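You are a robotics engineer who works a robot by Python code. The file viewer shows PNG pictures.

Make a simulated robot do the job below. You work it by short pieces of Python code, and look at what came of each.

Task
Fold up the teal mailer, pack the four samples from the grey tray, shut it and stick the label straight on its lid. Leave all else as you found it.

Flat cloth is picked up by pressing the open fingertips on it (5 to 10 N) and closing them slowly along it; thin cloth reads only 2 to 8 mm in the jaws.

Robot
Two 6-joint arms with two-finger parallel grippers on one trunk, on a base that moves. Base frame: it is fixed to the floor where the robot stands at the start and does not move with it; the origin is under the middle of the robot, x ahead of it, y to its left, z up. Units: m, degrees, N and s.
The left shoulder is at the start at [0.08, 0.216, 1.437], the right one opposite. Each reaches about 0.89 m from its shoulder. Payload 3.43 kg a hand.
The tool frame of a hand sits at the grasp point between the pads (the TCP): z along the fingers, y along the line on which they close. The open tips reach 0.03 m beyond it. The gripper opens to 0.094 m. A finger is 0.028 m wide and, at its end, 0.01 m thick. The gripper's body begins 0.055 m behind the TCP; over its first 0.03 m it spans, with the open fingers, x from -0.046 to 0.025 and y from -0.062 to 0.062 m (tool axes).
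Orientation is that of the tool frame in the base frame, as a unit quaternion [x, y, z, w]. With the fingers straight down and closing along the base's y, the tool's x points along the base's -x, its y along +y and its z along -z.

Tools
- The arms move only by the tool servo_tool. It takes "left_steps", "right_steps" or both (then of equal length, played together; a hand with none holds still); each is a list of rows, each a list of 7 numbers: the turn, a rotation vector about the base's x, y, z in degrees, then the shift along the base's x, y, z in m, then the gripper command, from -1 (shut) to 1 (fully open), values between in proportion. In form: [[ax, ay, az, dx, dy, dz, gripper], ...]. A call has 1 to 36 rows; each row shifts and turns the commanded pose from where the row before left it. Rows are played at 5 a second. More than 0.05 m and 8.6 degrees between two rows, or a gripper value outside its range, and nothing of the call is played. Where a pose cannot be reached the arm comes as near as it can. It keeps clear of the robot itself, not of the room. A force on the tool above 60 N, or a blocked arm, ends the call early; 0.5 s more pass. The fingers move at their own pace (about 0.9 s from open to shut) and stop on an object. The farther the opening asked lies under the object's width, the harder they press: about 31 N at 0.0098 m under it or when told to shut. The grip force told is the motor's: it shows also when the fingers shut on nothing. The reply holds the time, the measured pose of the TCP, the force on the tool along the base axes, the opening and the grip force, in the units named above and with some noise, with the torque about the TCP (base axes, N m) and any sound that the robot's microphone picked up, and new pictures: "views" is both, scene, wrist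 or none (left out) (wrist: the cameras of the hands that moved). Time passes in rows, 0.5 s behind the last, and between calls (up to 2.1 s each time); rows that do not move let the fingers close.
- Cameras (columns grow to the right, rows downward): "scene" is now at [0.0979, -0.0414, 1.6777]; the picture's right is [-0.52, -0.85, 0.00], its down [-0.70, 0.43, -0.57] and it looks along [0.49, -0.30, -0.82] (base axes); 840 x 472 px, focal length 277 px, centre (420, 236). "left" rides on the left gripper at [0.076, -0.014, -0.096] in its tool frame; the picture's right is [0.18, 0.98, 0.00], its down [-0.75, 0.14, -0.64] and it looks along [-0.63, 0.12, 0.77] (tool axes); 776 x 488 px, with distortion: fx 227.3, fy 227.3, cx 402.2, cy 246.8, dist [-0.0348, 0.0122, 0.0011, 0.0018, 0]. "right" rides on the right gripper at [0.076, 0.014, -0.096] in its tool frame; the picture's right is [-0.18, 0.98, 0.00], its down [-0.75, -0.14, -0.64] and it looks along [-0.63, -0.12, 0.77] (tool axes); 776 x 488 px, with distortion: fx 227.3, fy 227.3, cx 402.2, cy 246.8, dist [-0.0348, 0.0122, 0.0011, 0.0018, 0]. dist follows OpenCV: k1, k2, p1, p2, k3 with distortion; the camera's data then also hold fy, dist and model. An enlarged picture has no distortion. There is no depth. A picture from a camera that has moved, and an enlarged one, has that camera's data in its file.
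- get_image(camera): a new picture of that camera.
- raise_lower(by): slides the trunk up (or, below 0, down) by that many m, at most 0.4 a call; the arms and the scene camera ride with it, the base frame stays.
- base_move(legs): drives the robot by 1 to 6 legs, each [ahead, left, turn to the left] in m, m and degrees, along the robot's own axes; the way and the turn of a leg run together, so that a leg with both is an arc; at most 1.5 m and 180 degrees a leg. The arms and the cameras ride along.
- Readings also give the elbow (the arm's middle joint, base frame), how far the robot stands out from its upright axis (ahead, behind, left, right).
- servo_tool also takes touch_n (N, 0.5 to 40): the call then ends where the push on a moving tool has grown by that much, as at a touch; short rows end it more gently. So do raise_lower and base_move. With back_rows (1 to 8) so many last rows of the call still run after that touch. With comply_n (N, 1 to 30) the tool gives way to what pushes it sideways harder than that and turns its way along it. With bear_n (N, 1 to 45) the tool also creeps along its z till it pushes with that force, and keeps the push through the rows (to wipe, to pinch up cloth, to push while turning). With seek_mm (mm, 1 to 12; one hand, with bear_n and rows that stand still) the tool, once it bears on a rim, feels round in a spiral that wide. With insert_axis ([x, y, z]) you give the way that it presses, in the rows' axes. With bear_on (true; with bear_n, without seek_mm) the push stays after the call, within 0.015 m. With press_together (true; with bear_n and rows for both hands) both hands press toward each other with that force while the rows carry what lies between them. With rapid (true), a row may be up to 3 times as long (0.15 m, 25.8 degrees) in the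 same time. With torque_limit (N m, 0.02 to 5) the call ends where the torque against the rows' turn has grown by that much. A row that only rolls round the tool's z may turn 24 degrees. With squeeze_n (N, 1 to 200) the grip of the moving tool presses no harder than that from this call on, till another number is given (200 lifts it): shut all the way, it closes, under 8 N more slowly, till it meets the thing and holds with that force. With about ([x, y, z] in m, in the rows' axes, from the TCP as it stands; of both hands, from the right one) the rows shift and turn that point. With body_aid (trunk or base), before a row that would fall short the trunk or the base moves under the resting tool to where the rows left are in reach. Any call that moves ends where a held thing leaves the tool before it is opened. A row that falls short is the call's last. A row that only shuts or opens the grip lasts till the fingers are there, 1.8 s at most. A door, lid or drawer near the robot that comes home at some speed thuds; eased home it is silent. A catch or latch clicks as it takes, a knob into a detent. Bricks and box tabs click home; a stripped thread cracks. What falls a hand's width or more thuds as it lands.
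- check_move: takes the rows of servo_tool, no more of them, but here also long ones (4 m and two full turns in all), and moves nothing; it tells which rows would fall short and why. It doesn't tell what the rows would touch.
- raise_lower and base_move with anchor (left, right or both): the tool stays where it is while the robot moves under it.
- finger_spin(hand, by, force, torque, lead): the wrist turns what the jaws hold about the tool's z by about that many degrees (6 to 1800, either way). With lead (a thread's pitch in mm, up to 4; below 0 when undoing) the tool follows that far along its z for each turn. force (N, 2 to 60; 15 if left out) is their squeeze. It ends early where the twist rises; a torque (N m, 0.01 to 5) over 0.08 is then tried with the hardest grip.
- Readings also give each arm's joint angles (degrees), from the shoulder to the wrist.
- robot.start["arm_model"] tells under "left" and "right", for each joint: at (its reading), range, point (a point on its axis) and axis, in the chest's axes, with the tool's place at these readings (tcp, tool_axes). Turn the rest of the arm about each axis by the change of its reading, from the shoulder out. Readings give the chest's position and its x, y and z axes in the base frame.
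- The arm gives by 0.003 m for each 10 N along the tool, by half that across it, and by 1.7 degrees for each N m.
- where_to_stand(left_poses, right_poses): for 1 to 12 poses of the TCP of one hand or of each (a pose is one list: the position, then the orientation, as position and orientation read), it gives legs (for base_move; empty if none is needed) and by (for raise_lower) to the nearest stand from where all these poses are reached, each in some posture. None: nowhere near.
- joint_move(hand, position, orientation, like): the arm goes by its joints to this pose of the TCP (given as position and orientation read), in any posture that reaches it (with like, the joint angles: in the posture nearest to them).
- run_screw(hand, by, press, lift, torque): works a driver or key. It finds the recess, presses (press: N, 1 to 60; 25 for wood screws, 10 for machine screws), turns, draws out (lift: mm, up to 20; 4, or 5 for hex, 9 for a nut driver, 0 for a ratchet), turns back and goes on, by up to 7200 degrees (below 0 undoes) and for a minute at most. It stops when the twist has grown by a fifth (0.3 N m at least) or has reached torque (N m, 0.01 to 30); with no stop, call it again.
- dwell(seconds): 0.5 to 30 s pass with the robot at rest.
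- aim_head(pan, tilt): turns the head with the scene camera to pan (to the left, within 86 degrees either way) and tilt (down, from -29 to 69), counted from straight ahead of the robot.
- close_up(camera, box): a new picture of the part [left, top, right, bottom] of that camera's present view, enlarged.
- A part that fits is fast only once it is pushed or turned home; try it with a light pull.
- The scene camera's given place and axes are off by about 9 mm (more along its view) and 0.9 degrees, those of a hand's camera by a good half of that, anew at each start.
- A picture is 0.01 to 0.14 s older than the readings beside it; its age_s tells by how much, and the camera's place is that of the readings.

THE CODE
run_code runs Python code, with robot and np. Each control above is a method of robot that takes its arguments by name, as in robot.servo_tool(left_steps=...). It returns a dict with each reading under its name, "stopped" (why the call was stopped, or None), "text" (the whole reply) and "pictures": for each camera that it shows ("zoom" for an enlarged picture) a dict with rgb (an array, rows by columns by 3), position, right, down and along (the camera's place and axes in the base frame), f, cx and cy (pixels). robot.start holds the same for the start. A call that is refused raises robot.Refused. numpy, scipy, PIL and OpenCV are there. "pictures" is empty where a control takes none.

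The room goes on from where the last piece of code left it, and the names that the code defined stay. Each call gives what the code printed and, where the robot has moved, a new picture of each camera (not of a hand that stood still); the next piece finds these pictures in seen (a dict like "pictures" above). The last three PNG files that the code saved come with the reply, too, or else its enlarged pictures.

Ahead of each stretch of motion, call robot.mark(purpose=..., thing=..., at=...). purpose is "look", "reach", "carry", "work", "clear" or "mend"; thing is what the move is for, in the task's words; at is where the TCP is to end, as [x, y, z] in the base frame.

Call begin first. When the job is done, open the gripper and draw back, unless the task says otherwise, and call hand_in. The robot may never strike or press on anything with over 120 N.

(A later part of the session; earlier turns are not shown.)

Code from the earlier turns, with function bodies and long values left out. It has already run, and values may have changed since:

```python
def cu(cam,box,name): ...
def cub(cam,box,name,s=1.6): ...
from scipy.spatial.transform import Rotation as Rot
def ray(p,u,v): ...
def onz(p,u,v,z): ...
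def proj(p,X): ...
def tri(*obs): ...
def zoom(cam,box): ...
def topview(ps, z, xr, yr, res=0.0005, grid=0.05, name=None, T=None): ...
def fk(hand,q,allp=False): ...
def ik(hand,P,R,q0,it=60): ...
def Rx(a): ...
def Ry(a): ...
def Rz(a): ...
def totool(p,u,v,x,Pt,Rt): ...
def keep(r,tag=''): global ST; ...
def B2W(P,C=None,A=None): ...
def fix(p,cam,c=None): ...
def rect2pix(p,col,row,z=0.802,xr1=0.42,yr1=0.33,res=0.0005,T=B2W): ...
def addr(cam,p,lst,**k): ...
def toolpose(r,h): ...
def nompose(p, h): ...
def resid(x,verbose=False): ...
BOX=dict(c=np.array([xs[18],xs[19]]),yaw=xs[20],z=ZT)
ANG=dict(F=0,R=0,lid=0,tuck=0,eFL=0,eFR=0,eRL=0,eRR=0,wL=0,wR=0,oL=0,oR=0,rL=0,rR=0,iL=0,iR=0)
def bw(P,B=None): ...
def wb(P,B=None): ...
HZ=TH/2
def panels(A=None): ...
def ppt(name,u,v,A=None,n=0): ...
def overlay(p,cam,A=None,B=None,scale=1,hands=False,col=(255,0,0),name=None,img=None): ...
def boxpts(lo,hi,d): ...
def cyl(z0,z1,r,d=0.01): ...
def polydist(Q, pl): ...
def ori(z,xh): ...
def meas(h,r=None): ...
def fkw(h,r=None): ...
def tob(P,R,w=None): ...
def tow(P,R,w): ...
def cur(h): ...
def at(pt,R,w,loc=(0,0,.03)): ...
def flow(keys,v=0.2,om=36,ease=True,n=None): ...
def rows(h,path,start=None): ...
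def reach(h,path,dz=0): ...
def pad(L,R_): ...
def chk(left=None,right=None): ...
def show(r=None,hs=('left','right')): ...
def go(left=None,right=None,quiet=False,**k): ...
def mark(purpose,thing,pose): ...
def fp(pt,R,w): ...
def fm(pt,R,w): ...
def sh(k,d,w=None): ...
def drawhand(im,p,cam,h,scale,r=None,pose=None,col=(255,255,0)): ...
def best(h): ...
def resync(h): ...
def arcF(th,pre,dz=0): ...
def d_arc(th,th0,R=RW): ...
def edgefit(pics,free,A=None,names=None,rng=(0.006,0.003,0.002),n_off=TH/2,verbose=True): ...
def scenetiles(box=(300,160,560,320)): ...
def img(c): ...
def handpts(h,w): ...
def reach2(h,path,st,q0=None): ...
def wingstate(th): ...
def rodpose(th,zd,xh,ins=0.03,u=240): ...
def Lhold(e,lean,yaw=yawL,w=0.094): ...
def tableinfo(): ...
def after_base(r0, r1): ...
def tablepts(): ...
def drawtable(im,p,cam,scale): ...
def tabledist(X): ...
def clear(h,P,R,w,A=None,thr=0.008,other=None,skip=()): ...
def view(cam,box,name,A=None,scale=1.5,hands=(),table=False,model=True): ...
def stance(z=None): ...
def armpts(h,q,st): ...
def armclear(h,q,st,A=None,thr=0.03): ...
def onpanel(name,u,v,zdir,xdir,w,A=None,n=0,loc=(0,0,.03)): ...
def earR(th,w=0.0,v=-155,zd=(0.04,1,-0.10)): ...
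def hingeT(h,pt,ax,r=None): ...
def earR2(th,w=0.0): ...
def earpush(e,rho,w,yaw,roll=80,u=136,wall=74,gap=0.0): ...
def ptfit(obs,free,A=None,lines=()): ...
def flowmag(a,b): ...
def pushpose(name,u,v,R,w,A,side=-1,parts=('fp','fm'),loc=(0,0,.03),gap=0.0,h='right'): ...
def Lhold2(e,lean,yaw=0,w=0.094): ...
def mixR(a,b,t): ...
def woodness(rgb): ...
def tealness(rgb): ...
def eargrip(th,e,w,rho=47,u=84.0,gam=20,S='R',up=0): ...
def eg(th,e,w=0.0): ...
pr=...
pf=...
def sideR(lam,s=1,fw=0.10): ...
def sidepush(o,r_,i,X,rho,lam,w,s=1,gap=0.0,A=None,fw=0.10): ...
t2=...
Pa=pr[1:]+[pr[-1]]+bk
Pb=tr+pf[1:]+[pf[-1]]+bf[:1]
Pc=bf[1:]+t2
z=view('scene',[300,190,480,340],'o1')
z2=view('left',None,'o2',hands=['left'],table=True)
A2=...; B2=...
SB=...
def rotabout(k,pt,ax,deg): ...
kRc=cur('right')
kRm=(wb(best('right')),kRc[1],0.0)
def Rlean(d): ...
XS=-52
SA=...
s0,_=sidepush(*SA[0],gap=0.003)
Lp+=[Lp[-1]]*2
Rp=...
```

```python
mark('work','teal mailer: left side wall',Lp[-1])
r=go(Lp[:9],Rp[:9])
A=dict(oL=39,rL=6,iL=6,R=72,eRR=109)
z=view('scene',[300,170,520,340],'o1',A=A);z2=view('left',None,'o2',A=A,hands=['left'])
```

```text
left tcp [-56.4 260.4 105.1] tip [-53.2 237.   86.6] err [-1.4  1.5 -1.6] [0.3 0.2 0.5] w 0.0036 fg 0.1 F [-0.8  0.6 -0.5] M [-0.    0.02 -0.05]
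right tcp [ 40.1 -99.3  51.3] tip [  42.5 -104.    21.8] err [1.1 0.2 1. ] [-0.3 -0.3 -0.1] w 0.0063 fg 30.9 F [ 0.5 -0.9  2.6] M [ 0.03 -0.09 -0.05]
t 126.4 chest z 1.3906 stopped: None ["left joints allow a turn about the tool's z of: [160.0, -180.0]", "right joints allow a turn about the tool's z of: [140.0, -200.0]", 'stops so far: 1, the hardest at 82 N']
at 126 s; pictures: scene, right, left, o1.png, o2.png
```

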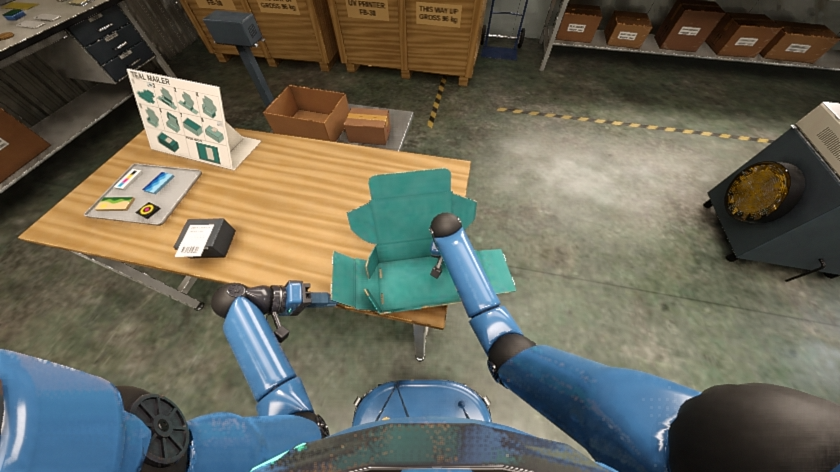

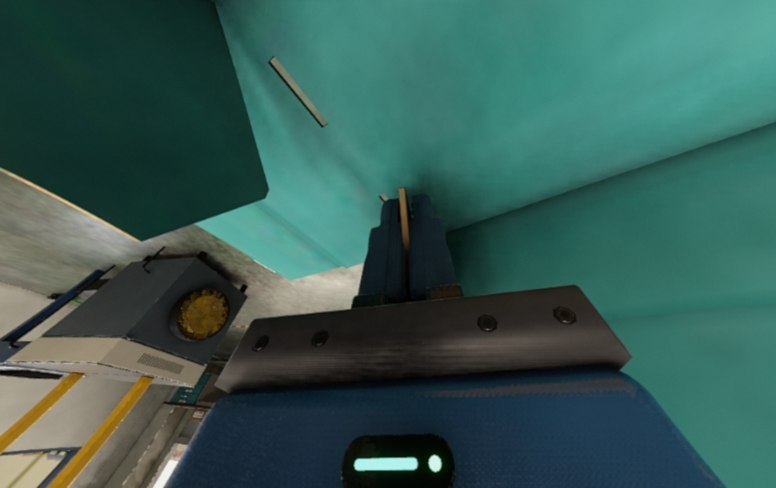

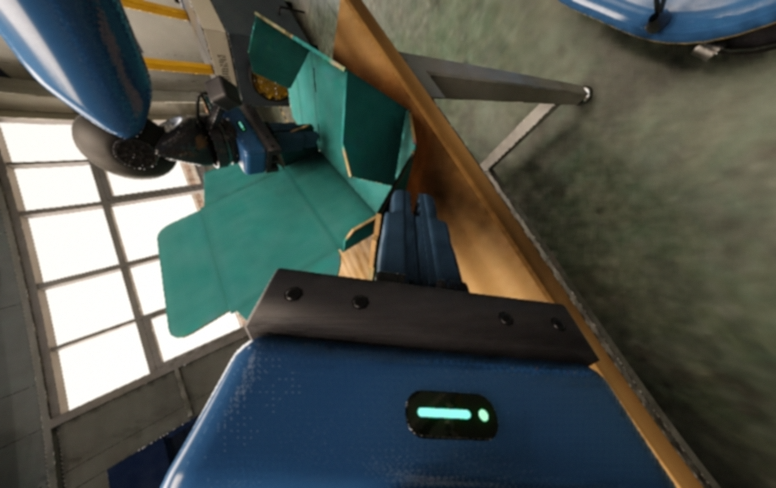

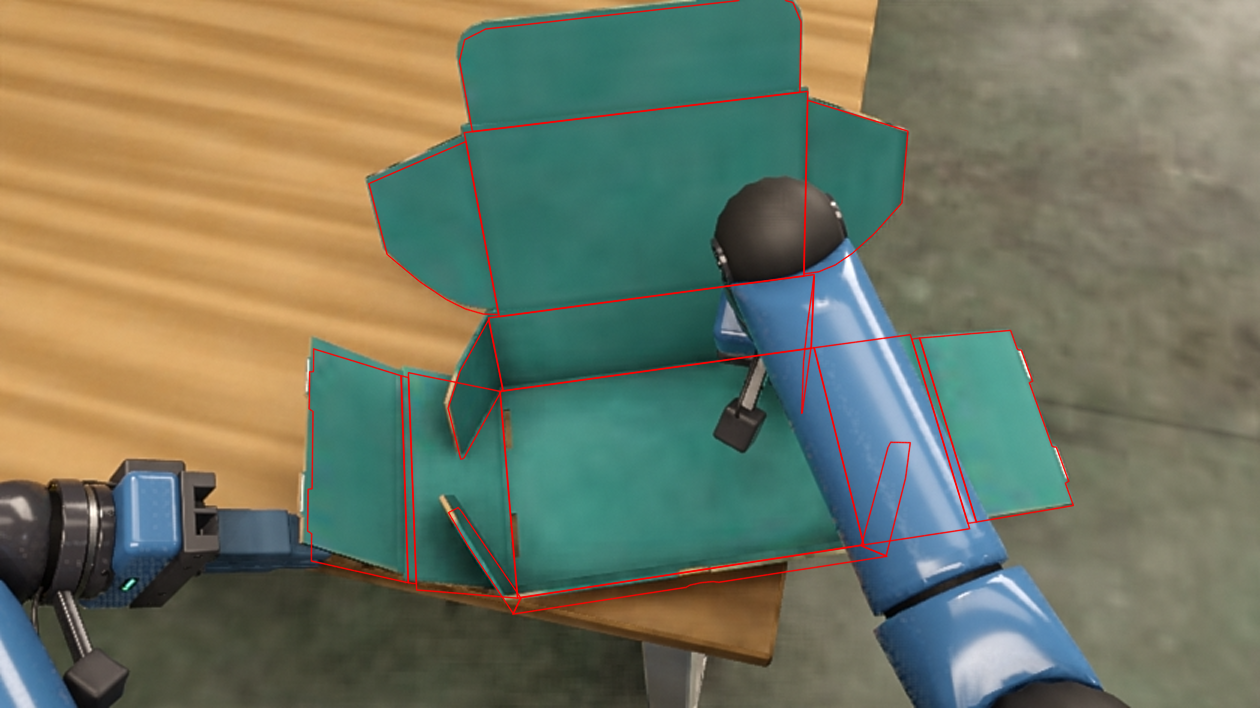

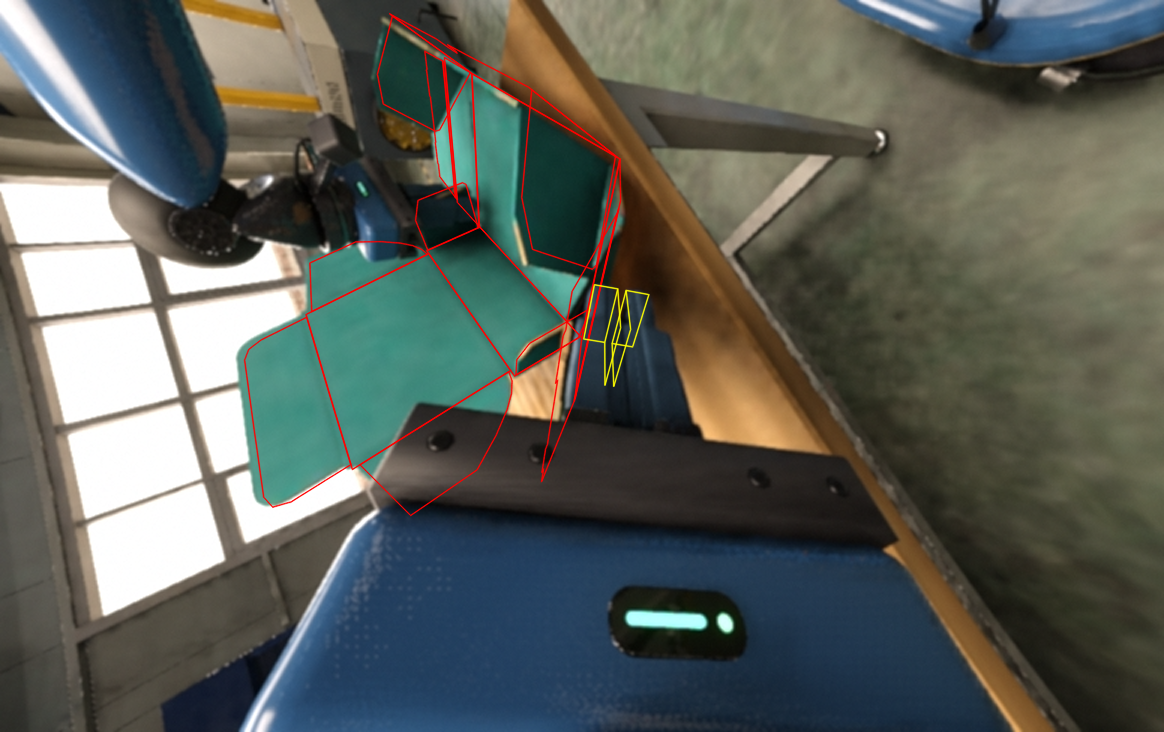

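```python
print(len(Lp),len(Rp))
for i,(a,b) in enumerate(zip(Lp,Rp)):
    print(i,np.round(a[0],4),round(a[2],4),'|',np.round(b[0],4),round(b[2],4))
print(cur('left')); print(cur('right'))
print(ANG); print(BOX)
```

```text
17 17
0 [-0.0577  0.319  -0.0179] 0.0 | [ 0.0277 -0.0995  0.0375] 0.0
1 [-0.0551  0.3098 -0.018 ] 0.0 | [ 0.0311 -0.0995  0.0421] 0.0
2 [-0.055   0.3004 -0.0176] 0.0 | [ 0.0357 -0.0995  0.0472] 0.0
3 [-0.055  0.296 -0.017] 0.0 | [ 0.039  -0.0995  0.0503] 0.0
4 [-0.055   0.2988  0.0086] 0 | [ 0.039  -0.0995  0.0503] 0.0
5 [-0.055   0.2962  0.0325] 0 | [ 0.039  -0.0995  0.0503] 0.0
6 [-0.055   0.2862  0.0621] 0 | [ 0.039  -0.0995  0.0503] 0.0
7 [-0.055   0.2736  0.086 ] 0 | [ 0.039  -0.0995  0.0503] 0.0
8 [-0.055   0.2589  0.1067] 0.005 | [ 0.039  -0.0995  0.0503] 0.0
9 [-0.055   0.2402  0.1234] 0.015 | [ 0.039  -0.0995  0.0503] 0.0
10 [-0.055   0.2216  0.1336] 0.03 | [ 0.039  -0.0995  0.0503] 0.0
11 [-0.055   0.2035  0.1389] 0.045 | [ 0.039  -0.0995  0.0503] 0.0
12 [-0.055   0.1871  0.1403] 0.06 | [ 0.0357 -0.0995  0.0472] 0.0
13 [-0.055   0.1746  0.1409] 0.066 | [ 0.0311 -0.0995  0.0421] 0.0
14 [-0.055   0.165   0.1413] 0.066 | [ 0.0277 -0.0995  0.0375] 0.0
15 [-0.055   0.165   0.1413] 0.066 | [ 0.0265 -0.0995  0.0331] 0.0
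16 [-0.055   0.165   0.1413] 0.066 | [ 0.0265 -0.0995  0.0311] 0.0
(array([-0.055 ,  0.2589,  0.1067]), array([[-0.995 ,  0.    ,  0.0995],
       [-0.0784,  0.6157, -0.7841],
       [-0.0613, -0.788 , -0.6126]]), 0.005)
(array([ 0.039 , -0.0995,  0.0503]), array([[-0.9263,  0.369 ,  0.0756],
       [ 0.3552,  0.9225, -0.1508],
       [-0.1254, -0.1128, -0.9857]]), 0.0)
{'F': np.float64(65.46142626630579), 'R': np.float64(89.15365145493989), 'lid': np.float64(-2.072758056693171), 'tuck': 0, 'eFL': np.float64(62.61808799524549), 'eFR': 65, 'eRL': np.float64(65.13293684342658), 'eRR': 111, 'wL': 0, 'wR': 15, 'oL': 0, 'oR': np.float64(-0.19464053435129425), 'rL': 0, 'rR': 0, 'iL': 0, 'iR': -2.8}
{'c': array([ 0.4439, -0.6241]), 'yaw': np.float64(-0.34263804975423695), 'z': 0.8005}
at 126 s; pictures: none, as the robot has not moved
```

```python
robot.mark(purpose='work',thing='left side wall of the mailer',at=[float(x) for x in tow(*Lp[-1])[0]])
r=go(Lp[9:],Rp[9:])
print(r['text'][:1500])
A={**ANG,'oL':89,'R':89,'eFL':90,'eRL':90}
z1=view('scene',[250,130,590,330],'a',A=A,scale=1.3,hands=('left','right'))
z2=view('left',None,'b',A=A,scale=1.5)
z3=view('right',None,'c',A=A,scale=1.5)
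```

```text
left tcp [-57.3 165.  140.7] tip [-54.2 146.6 117.2] err [-2.3 -0.  -0.6] [-0.1  0.1  0.4] w 0.0659 fg 0.1 F [ 0.4  1.  -0.5] M [0.05 0.02 0.  ]
right tcp [ 28.4 -98.2  35. ] tip [  39.2 -102.9    7.4] err [1.9 1.3 3.9] [-0.3 -0.   0. ] w 0.0062 fg 31.2 F [-1.5 -2.3 14.7] M [ 0.08  0.15 -0.03]
t 128.2 chest z 1.3916 stopped: None ["left joints allow a turn about the tool's z of: [180.0, -160.0]", "right joints allow a turn about the tool's z of: [130.0, -210.0]", 'stops so far: 1, the hardest at 82 N']
time_s: 128.2
left_position: [0.3876, -0.4588, 0.9412]
left_orientation: [-0.017, 0.944, -0.326, 0.046]
left_ft_force: [0.4, 1.0, -0.5]
left_moment: [0.05, 0.02, 0.0]
left_gripper_width: 0.0659
left_finger_force: 0.1
left_joint angles: [13.8, -11.4, 0.0, 121.2, 39.5, -102.9, 8.7]
left_elbow: [0.0603, -0.3571, 1.0267]
right_position: [0.4717, -0.7225, 0.8355]
right_orientation: [0.195, 0.96, -0.042, 0.196]
right_ft_force: [-1.5, -2.3, 14.7]
right_moment: [0.08, 0.15, -0.03]
right_gripper_width: 0.0062
right_finger_force: 31.2
right_joint angles: [-22.6, 4.0, 0.0, 91.1, -14.0, -76.9, 37.5]
right_elbow: [0.0865, -0.7662, 1.0307]
left joints allow a turn about the tool's z of: [180.0, -160.0]
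right joints allow a turn about the tool's z of: [130.0, -210.0]
trunk travel left (down, up): [-0.723, 0.117]
robot x, y, heading: [-0.0171, -0.5556, -9.2]
stands out: [0.535, 0.401, 0.364, 0.367]
chest position: [-0.0195, -0.5562, 1.3916]
chest axes: [[0.9877, -0.1563, 0.0014], [0.1563, 0.9877, 0.0001], [-0.0014, 0.0001, 1.0]]
head pan, tilt: [0.1, 58.0]
stops so far: 1, the hardest at 82 N
at 128 s; pictures: scene, right, left, a.png, b.png, c.png
```

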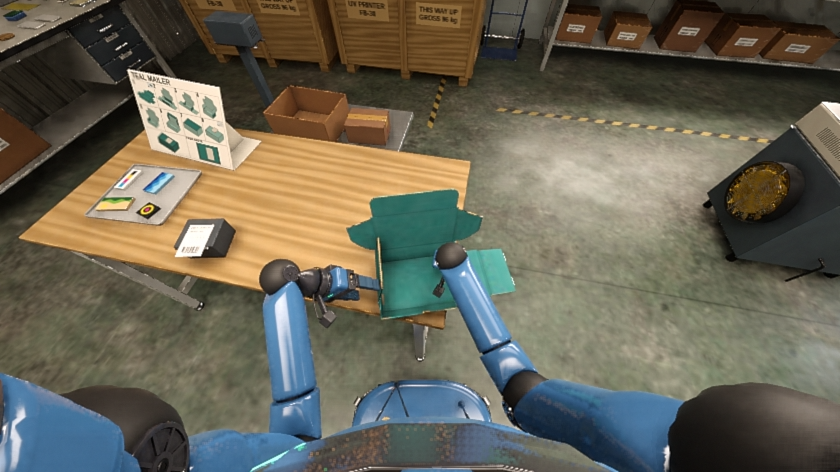

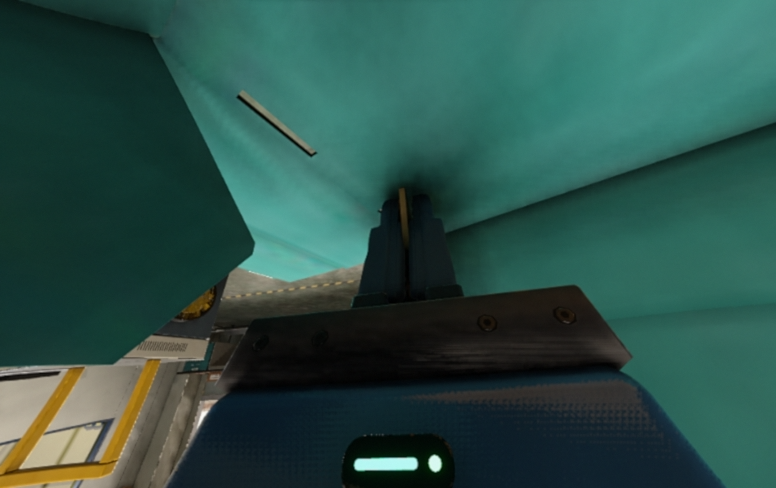

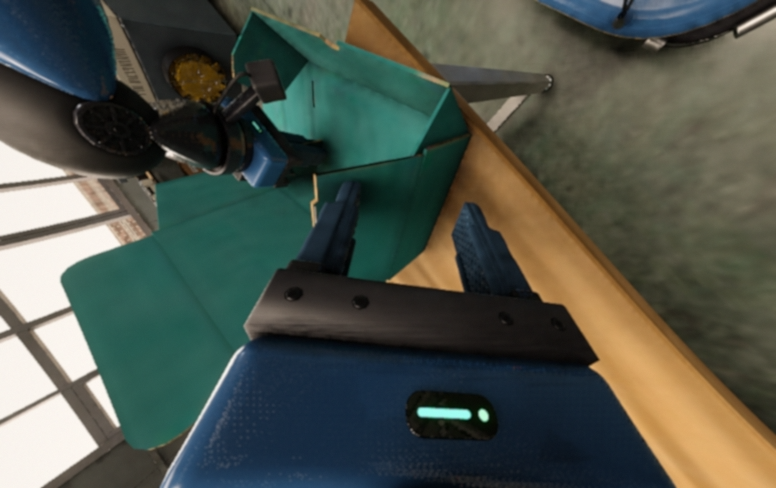

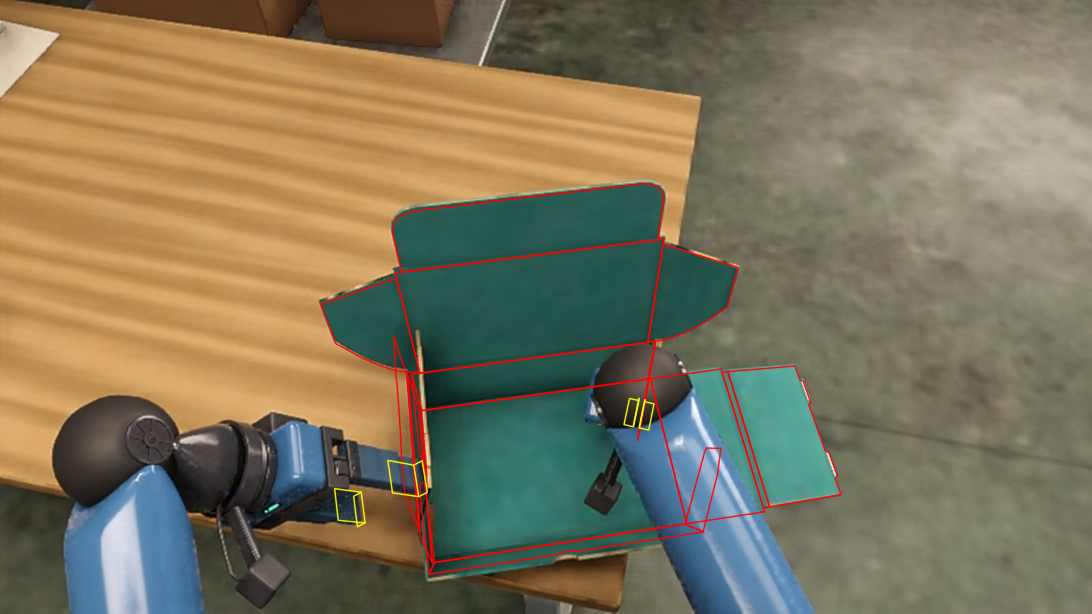

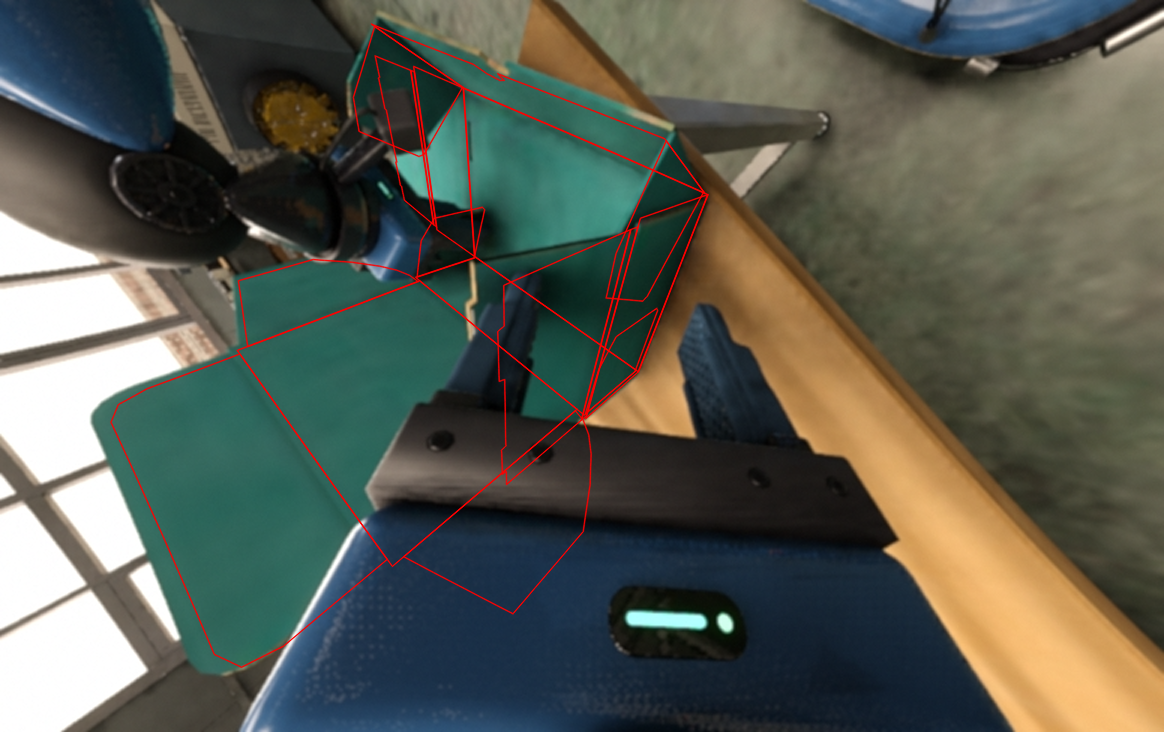

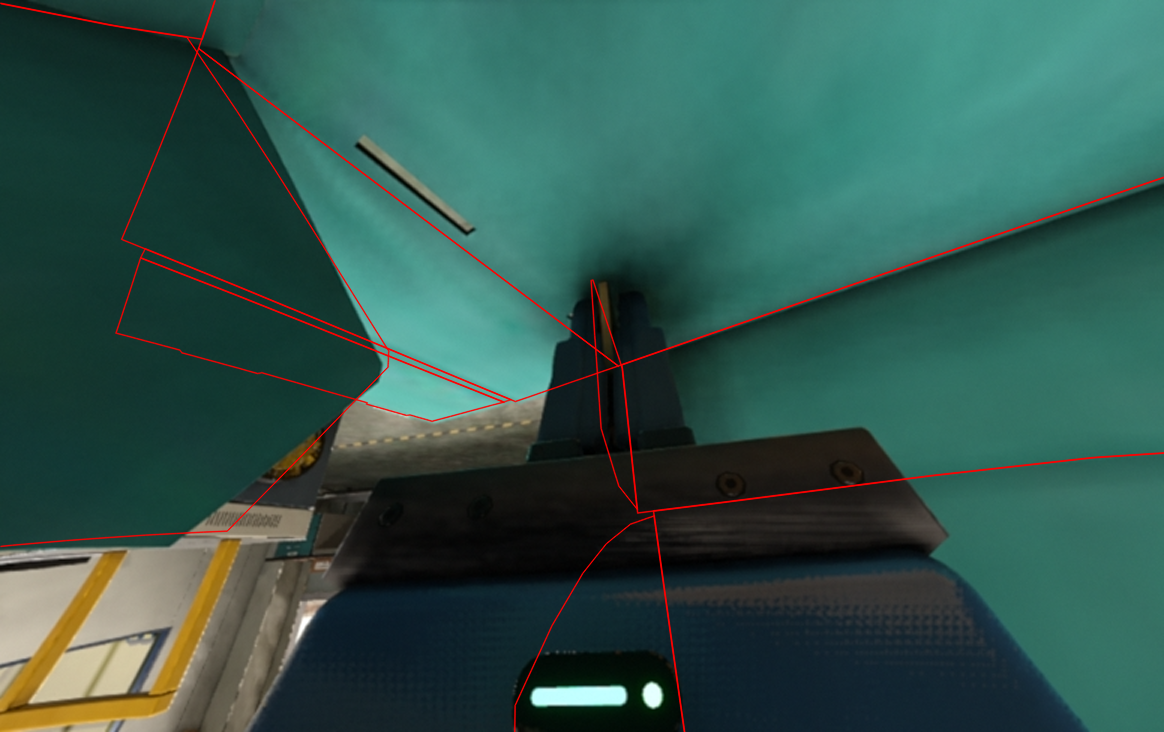

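```python
z1=view('scene',[350,215,450,330],'a',A=A,scale=1.3,model=False)
z2=view('left',[230,0,530,260],'b',A=A,scale=1.5,model=False)
z3=view('left',[230,0,530,260],'c',A=A,scale=1.5,model=True)
print(z1['rgb'].shape,z2['rgb'].shape)
```

```text
(472, 840, 3) (487, 776, 3)
at 128 s; pictures: a.png, b.png, c.png
```

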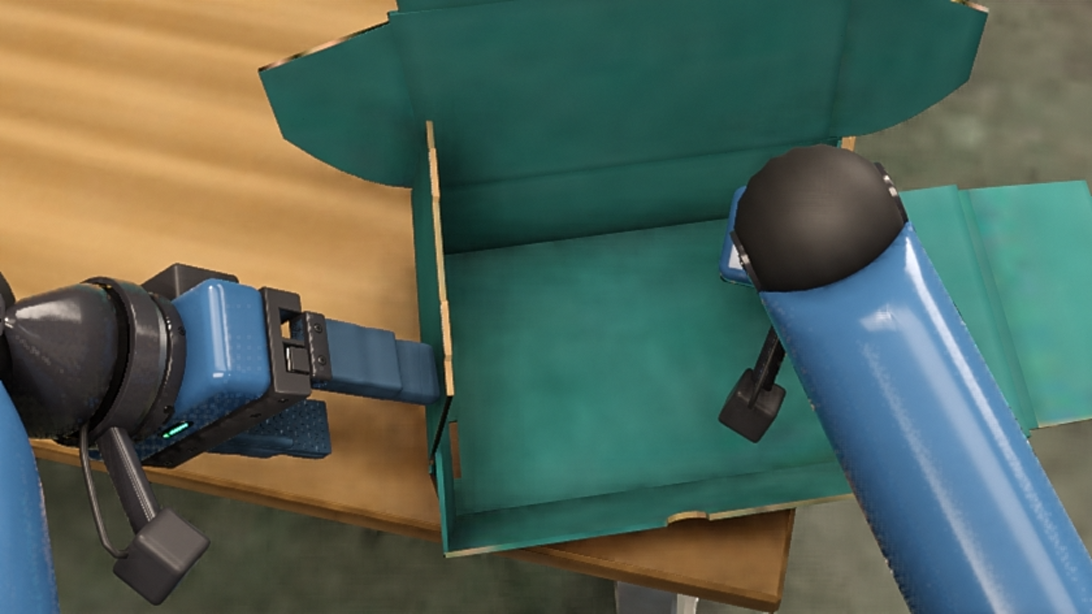

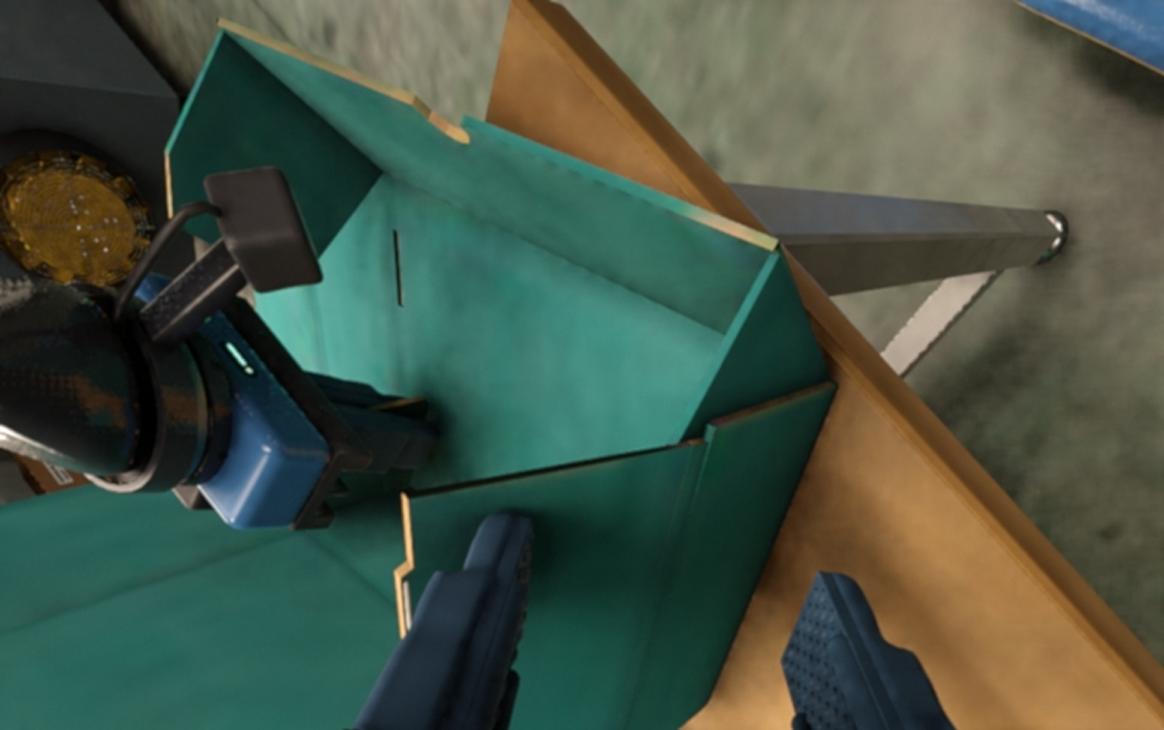

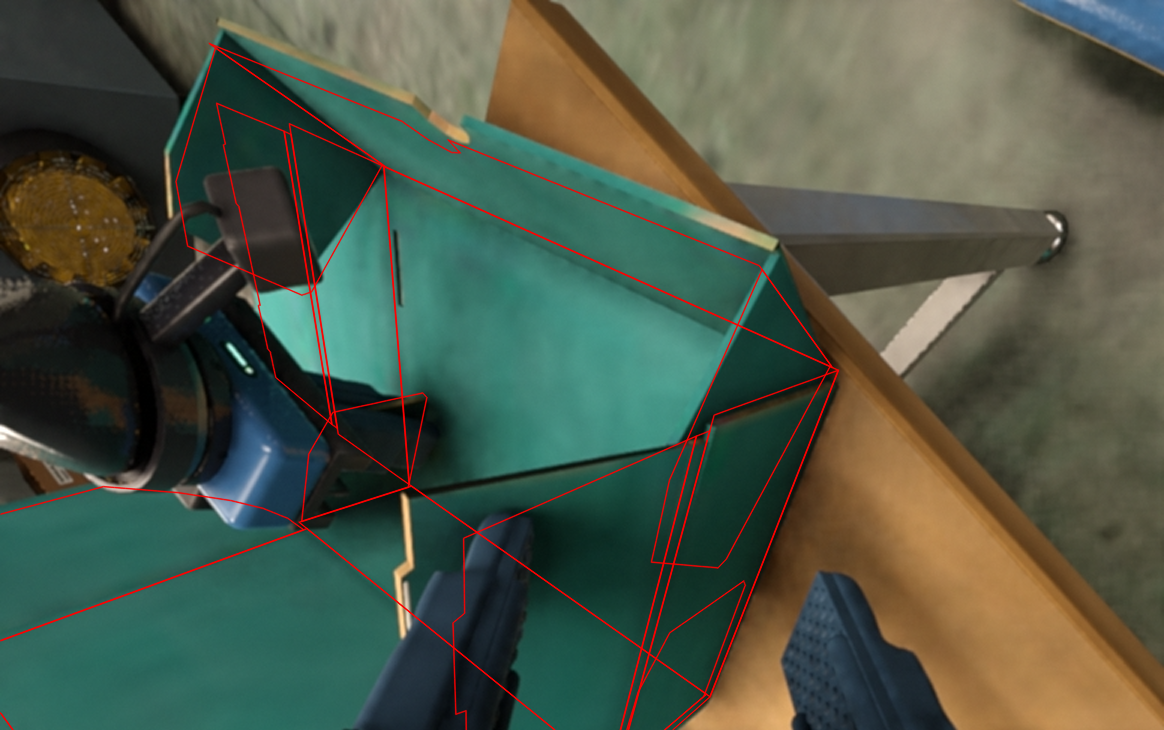

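```python
obs=[(z2,775,245,'F',-159.1,122.8),(z2,220,22,'F',-159.1,-122.8),(z2,833,386,'oL',-82,125.2),(z2,709,427,'oL',-82,204.3),(z2,405,495,'iL',-75.3,286.8),
(z1,430,123,'iL',75.3,286.8),(z1,450,395,'iL',-75.3,286.8),(z1,447,554,'F',-159.1,122.8),(z1,261,69,'wL',286,183),(z1,985,7,'wR',286,-183),(z1,1088,182,'iR',75.3,-286.8)]
A2,B2=ptfit(obs,['x','y','yaw','F','oL','iL','lid','iR'],A={**A,'rL':4})
A2,B2=ptfit(obs,['x','y','yaw','F','oL','iL','rL','lid','iR'],A={**A,'rL':4})
```

```text
{'x': 2.3, 'y': 0.1, 'yaw': -0.5, 'F': 59.2, 'oL': 89.8, 'iL': 10.2, 'lid': -2.5, 'iR': -1.6} res [0.6 1.  1.7 0.2 0.9 0.3 0.5 0.4 0.9 0.8 1. ]
{'x': 2.4, 'y': 0.1, 'yaw': -0.5, 'F': 59.2, 'oL': 89.9, 'iL': 25.3, 'rL': -10.1, 'lid': -2.4, 'iR': -1.7} res [0.6 0.9 1.6 0.1 0.9 0.1 0.5 0.4 0.9 0.8 1. ]
at 128 s; pictures: none, as the robot has not moved
```

```python
A2,B2=ptfit(obs,['x','y','yaw','F','oL','iL','lid','iR'],A={**A,'rL':7})
# rebase commanded poses onto the refitted box
ANG.update(A2); 
kRm_w=tow(*kRm)
BOX.update(B2)
kRm=tob(*kRm_w)
print(cur('left'),meas('left')[0])
SB=[(90,17,15,55,34,.068),(90,28,20,55,29,.068),(90,39,25,55,23,.069),(90,48,30,54,16,.069),(90,56,34,53,9,.069),(90,62,38,52,4,.069)]
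KB=[]
for o,r_,i,rho,lam,w in SB:
    k,Ak=sidepush(o,r_,i,-52,rho,lam,w)
    KB.append(k)
    fo=k[0]+k[1]@np.array([0,w/2,0.03]);fi=k[0]+k[1]@np.array([0,-w/2,0.03])
    print(r_+i,np.round(k[0]*1e3,1),'inner tip',np.round(fi*1e3,1),'outer tip',np.round(fo*1e3,1),clear('left',*k,A=Ak,thr=0.004,other=cur('right')))
PB=flow([cur('left')]+KB,v=0.06,om=20)
chk(PB)
```

```text
{'x': 2.2, 'y': 0.1, 'yaw': -0.5, 'F': 59.3, 'oL': 89.8, 'iL': 7.0, 'lid': -2.5, 'iR': -1.6} res [0.6 1.  1.7 0.2 0.9 0.3 0.5 0.4 0.9 0.8 1. ]
(array([-0.0588,  0.1644,  0.1413]), array([[-0.9944, -0.0075,  0.1053],
       [-0.0707,  0.788 , -0.6116],
       [-0.0784, -0.6157, -0.7841]]), 0.066) [ 0.3876 -0.4588  0.9412]
32 [-55.  147.  138.4] inner tip [-52.  102.2 132.7] outer tip [-52.  158.5  94.6] {'fm-iL': -0.0}
48 [-55.  132.4 132.7] inner tip [-52.   88.2 123.1] outer tip [-52.  147.6  90.1] {'fm-iL': 0.0}
64 [-55. 121. 124.] inner tip [-52.   77.6 110. ] outer tip [-52.  141.1  83. ] {'fm-iL': -0.0}
78 [-55.  114.4 116.5] inner tip [-52.   73.   97.3] outer tip [-52.  139.4  78.3] {'fm-iL': 0.0}
90 [-55.  110.6 110.5] inner tip [-52.   71.8  86.5] outer tip [-52.  140.   75.7] {'fm-iL': 0.0}
100 [-55.  109.2 105. ] inner tip [-52.   72.7  77.6] outer tip [-52.  141.5  72.8] {'fm-iL': -0.0}
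L 11 {'bad': [], 'lo': array([ -18.,  -11.,  116.,    1., -104.,   10.]), 'hi': array([  12.,   -5.,  122.,   38., -100.,   27.]), 'step': np.float64(4.0)}
every row is in reach
at 128 s; pictures: scene
```

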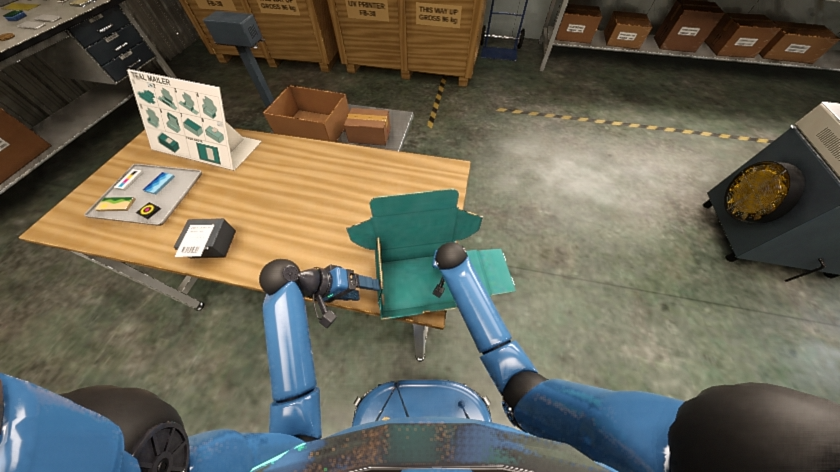

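```python
from scipy.optimize import brentq
def straddle(r_,i,lam,w,Yo=0.1285,X=-52,s=1,o=90,rho=None):
    def f(rho):
        k,Ak=sidepush(o,r_,i,X,rho,lam,w,s=s)
        return s*(k[0]+k[1]@np.array([0,s*w/2,0.03]))[1]-Yo
    if rho is None: rho=brentq(f,20,74)
    k,Ak=sidepush(o,r_,i,X,rho,lam,w,s=s)
    return k,Ak,rho
KB=[]
for r_,i,lam,w,rho in [(17,15,38,.064,55),(28,20,38,.062,55),(39,25,35,.062,None),(48,30,27,.062,None),(56,34,20,.062,None),(62,38,14,.062,None)]:
    k,Ak,rho=straddle(r_,i,lam,w,rho=rho)
    KB.append(k)
    fo=k[0]+k[1]@np.array([0,w/2,0.03]);fi=k[0]+k[1]@np.array([0,-w/2,0.03])
    print(r_+i,round(rho,1),np.round(k[0]*1e3,1),'inner tip',np.round(fi*1e3,1),'outer tip',np.round(fo*1e3,1),clear('left',*k,A=Ak,thr=0.004,other=cur('right')))
PB=flow([cur('left')]+KB,v=0.05,om=20)
chk(PB)
mark('work','left inner wall of the mailer',PB[-1])
r=go(PB)
A={**ANG,'oL':90,'rL':62,'iL':38,'F':80,'eFL':105}
z1=view('scene',[350,215,450,330],'a',A=A,scale=1.3,model=False)
z2=view('left',None,'b',A=A,scale=1.5,model=True)
```

```text
32 55 [-55.  145.3 136. ] inner tip [-52.  101.7 132.2] outer tip [-52.  152.1  92.8] {'fm-iL': -0.0}
48 55 [-55.  130.  126.3] inner tip [-52.   87.2 121.9] outer tip [-52.  136.1  83.7] {'fm-iL': -0.0}
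64 54.5 [-55.  120.2 116. ] inner tip [-52.   77.7 109.3] outer tip [-52.  128.5  73.8] {'fp-eFL': 3.7, 'fp-oL': 1.3, 'fm-iL': -0.0}
78 53.6 [-55.  114.4 109.7] inner tip [-52.   73.3  97.2] outer tip [-52.  128.5  69.1] {'fp-eFL': 3.9, 'fp-oL': 1.5, 'fm-iL': 0.0}
90 54.4 [-55.  109.6 103.8] inner tip [-52.   70.2  86.4] outer tip [-52.  128.5  65.2] {'fp-oL': 1.6, 'fm-iL': 0.0}
100 56.1 [-55.  105.6  98.3] inner tip [-52.   68.3  76.8] outer tip [-52.  128.5  61.8] {'fp-oL': 1.8, 'fm-iL': -0.0}
L 13 {'bad': [], 'lo': array([ -13.,  -11.,  117.,   11., -102.,    9.]), 'hi': array([ 13.,  -8., 121.,  39., -95.,  24.]), 'step': np.float64(4.0)}
every row is in reach
left tcp [-57.  110.  116.1] tip [-53.8 101.4  87.5] err [-2.   4.3 17.8] [-2.7 -0.3  0.1] w 0.0611 fg 0.1 F [-2.5 17.7 46.7] M [-1.51  0.6  -0.23]
right tcp [ 27.2 -97.9  35. ] tip [  38.  -102.5    7.4] err [2.  1.5 3.9] [-0.4  0.1  0.1] w 0.0062 fg 30.7 F [ 6.1 -6.8 11. ] M [0.06 0.29 0.01]
t 131.1 chest z 1.3915 stopped: None ["left joints allow a turn about the tool's z of: [190.0, -140.0]", 'stops so far: 1, the hardest at 82 N']
at 132 s; pictures: scene, left, a.png, b.png
```

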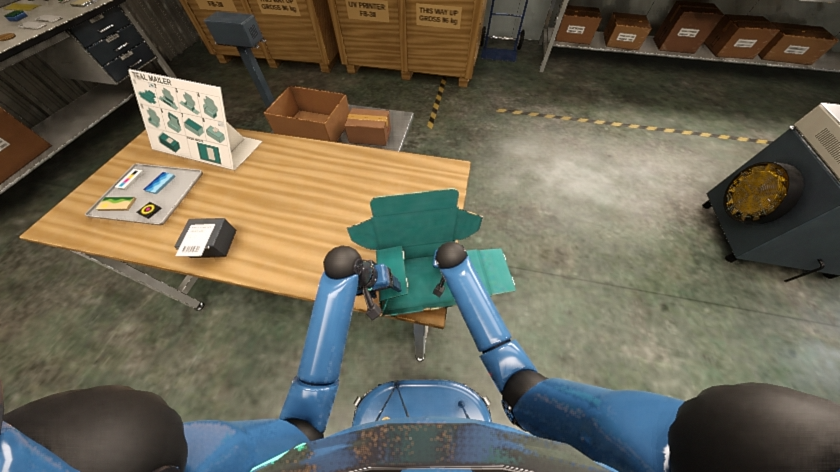

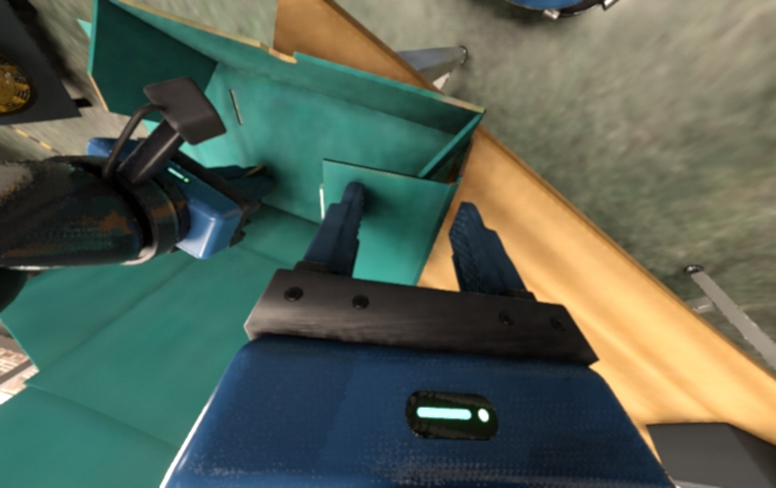

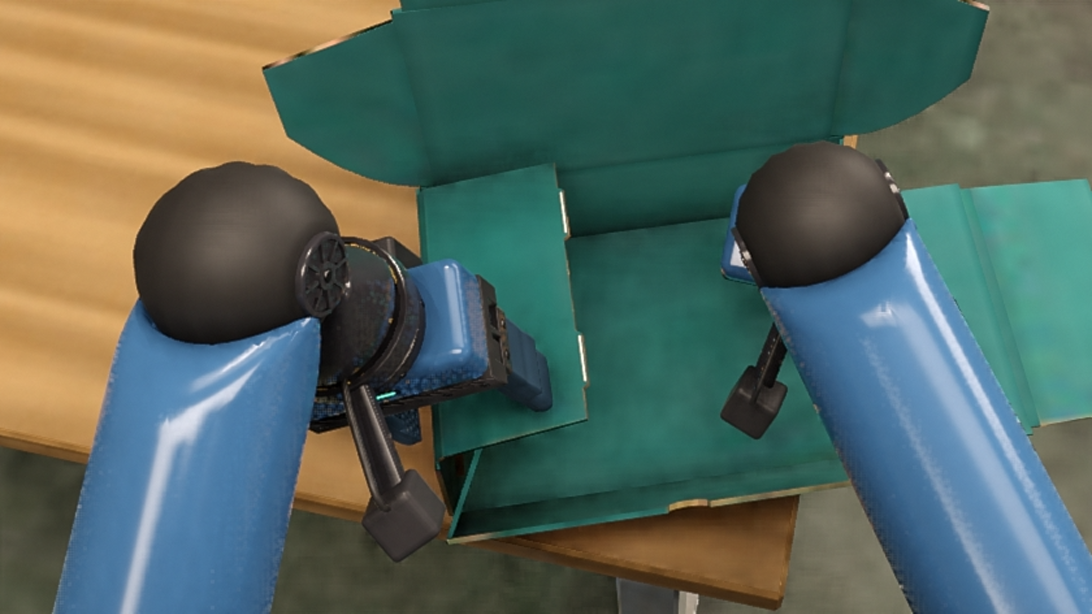

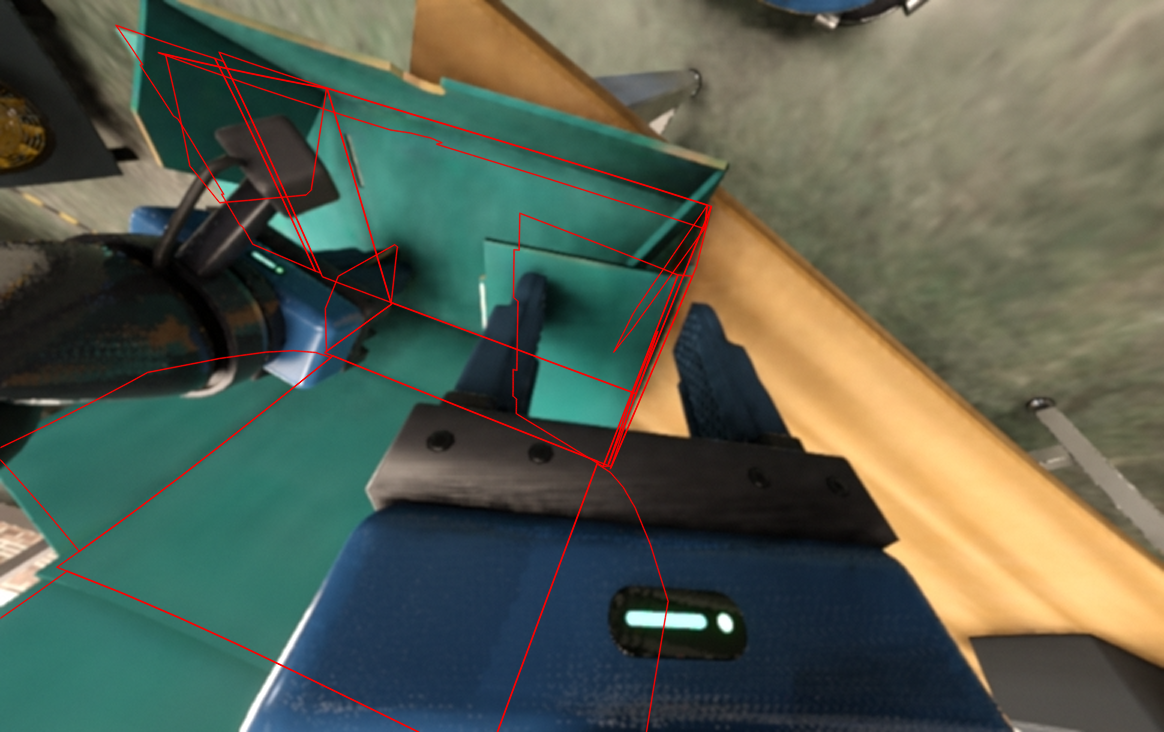

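```python
z2=view('left',[270,40,530,290],'b',A=A,scale=1.5,model=False)
z1=view('scene',[350,215,450,330],'a',A=A,scale=1.3,model=False)
```

```text
at 132 s; pictures: b.png, a.png
```

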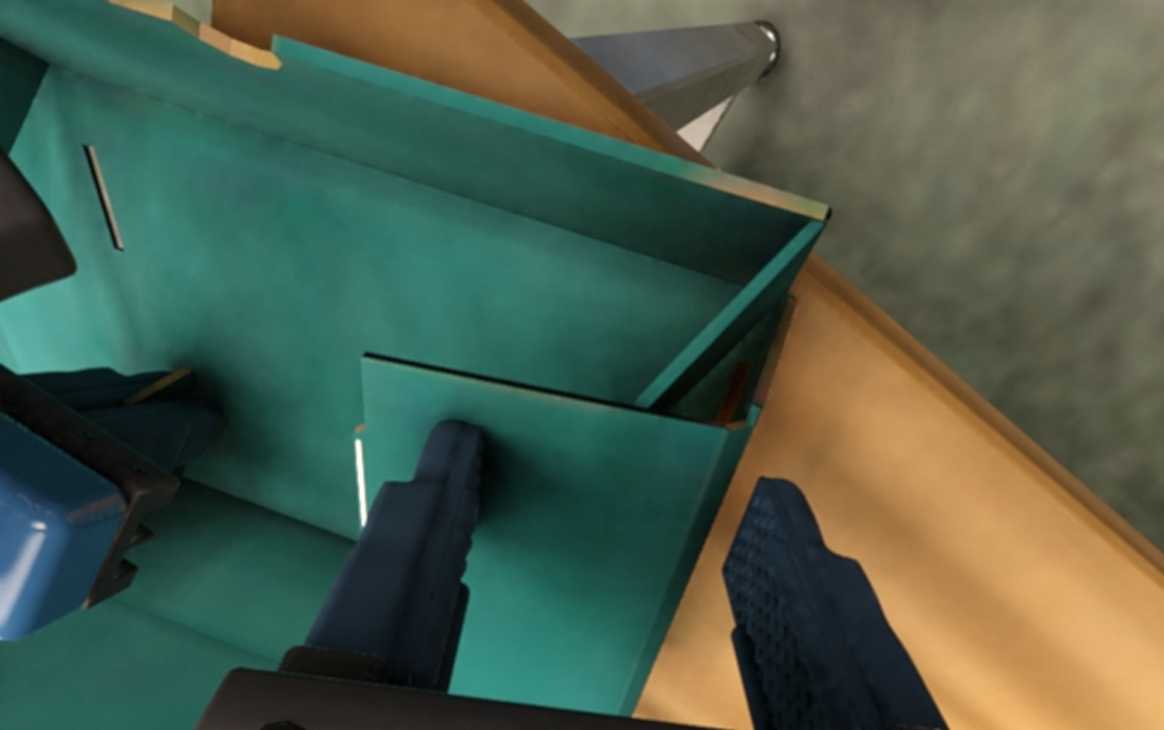

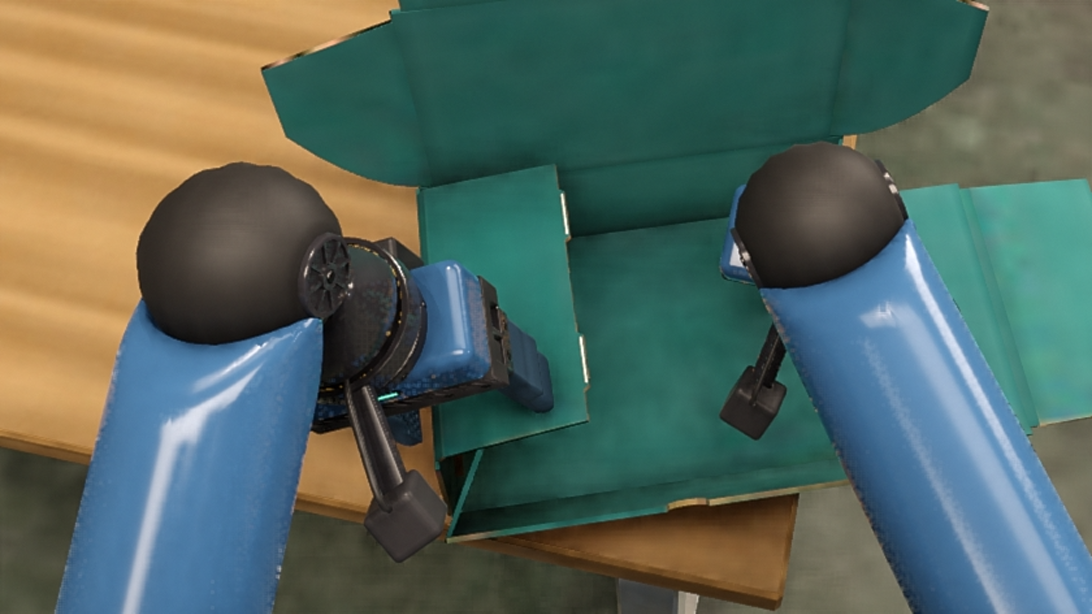

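```python
obs=[(z2,828,213,'F',-159.1,122.8),(z2,274,38,'F',-159.1,10.8),(z2,793,296,'oL',-82,125.2),(z2,756,407,'oL',-82,204.3),(z2,364,354,'iL',-75.3,286.8),(z2,727,426,'iL',-77.8,210.7),
(z1,555,165,'iL',75.3,286.8),(z1,588,421,'iL',-75.3,286.8),(z1,447,542,'F',-159.1,122.8),(z1,262,68,'wL',286,183),(z1,987,7,'wR',286,-183),(z1,1088,180,'iR',75.3,-286.8),(z1,419,188,'oL',82,204.3)]
A2,B2=ptfit(obs,['x','y','yaw','F','oL','iL','rL','lid','iR'],A={**A,'rL':50,'iL':30,'F':65})
print(B2)
P,R,w=tob(*meas('left'));print(P,P+R@np.array([0,-w/2,.03]),P+R@np.array([0,w/2,.03]))
print(clear('left',P,R,w,A=A2,thr=0.01))
for e in (100,105,110,115,120,125):
    Ae={**A2,'eFL':e}
    print(e,[np.round(ppt('eFL',u,v,Ae)*1e3,1) for u,v in ((-153.7,175.3),(-141.5,199.9))], (( ppt('eFL',-141.5,199.9,Ae)-panels(Ae)['iL'][2])@panels(Ae)['iL'][1])[2]*1e3-HZ*1e3,(( ppt('eFL',-153.7,175.3,Ae)-panels(Ae)['iL'][2])@panels(Ae)['iL'][1])[2]*1e3-HZ*1e3)
```

```text
{'x': 0.5, 'y': 0.3, 'yaw': 0.1, 'F': 63.5, 'oL': 91.3, 'iL': 46.5, 'rL': 31.8, 'lid': -1.8, 'iR': -1.5} res [1.3 0.4 1.3 0.6 0.2 1.5 0.8 1.1 1.2 1.3 0.5 1.2 0.6]
{'c': array([ 0.4466, -0.6237]), 'yaw': np.float64(-0.786405707950048), 'z': 0.8005}
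[-0.057   0.11    0.1161] [-0.0538  0.0721  0.0963] [-0.0538  0.1307  0.0788]
{'fp-oL': 5.6, 'fp-rL': 6.6, 'fm-iL': -0.8}
100 [array([-67.7, 113.7,  88.4]), array([-40.6, 109.4,  88.3])] -0.7525677657455103 -1.6303358845656617
105 [array([-68.6, 109.2,  88. ]), array([-41.9, 102.8,  87.7])] 1.0710969553685132 -0.38854084100554886
110 [array([-69.8, 104.8,  87.4]), array([-43.7,  96.4,  86.8])] 3.1161021983628476 1.0039724567532355
115 [array([-71.4, 100.6,  86.6]), array([-46. ,  90.2,  85.6])] 5.3668842385304725 2.5366061416923014
120 [array([-73.3,  96.5,  85.7]), array([-48.8,  84.2,  84.2])] 7.806313265486293 4.197695946039653
125 [array([-75.5,  92.7,  84.6]), array([-52. ,  78.6,  82.6])] 10.415823751367599 5.974599973390727
at 132 s; pictures: none, as the robot has not moved
```

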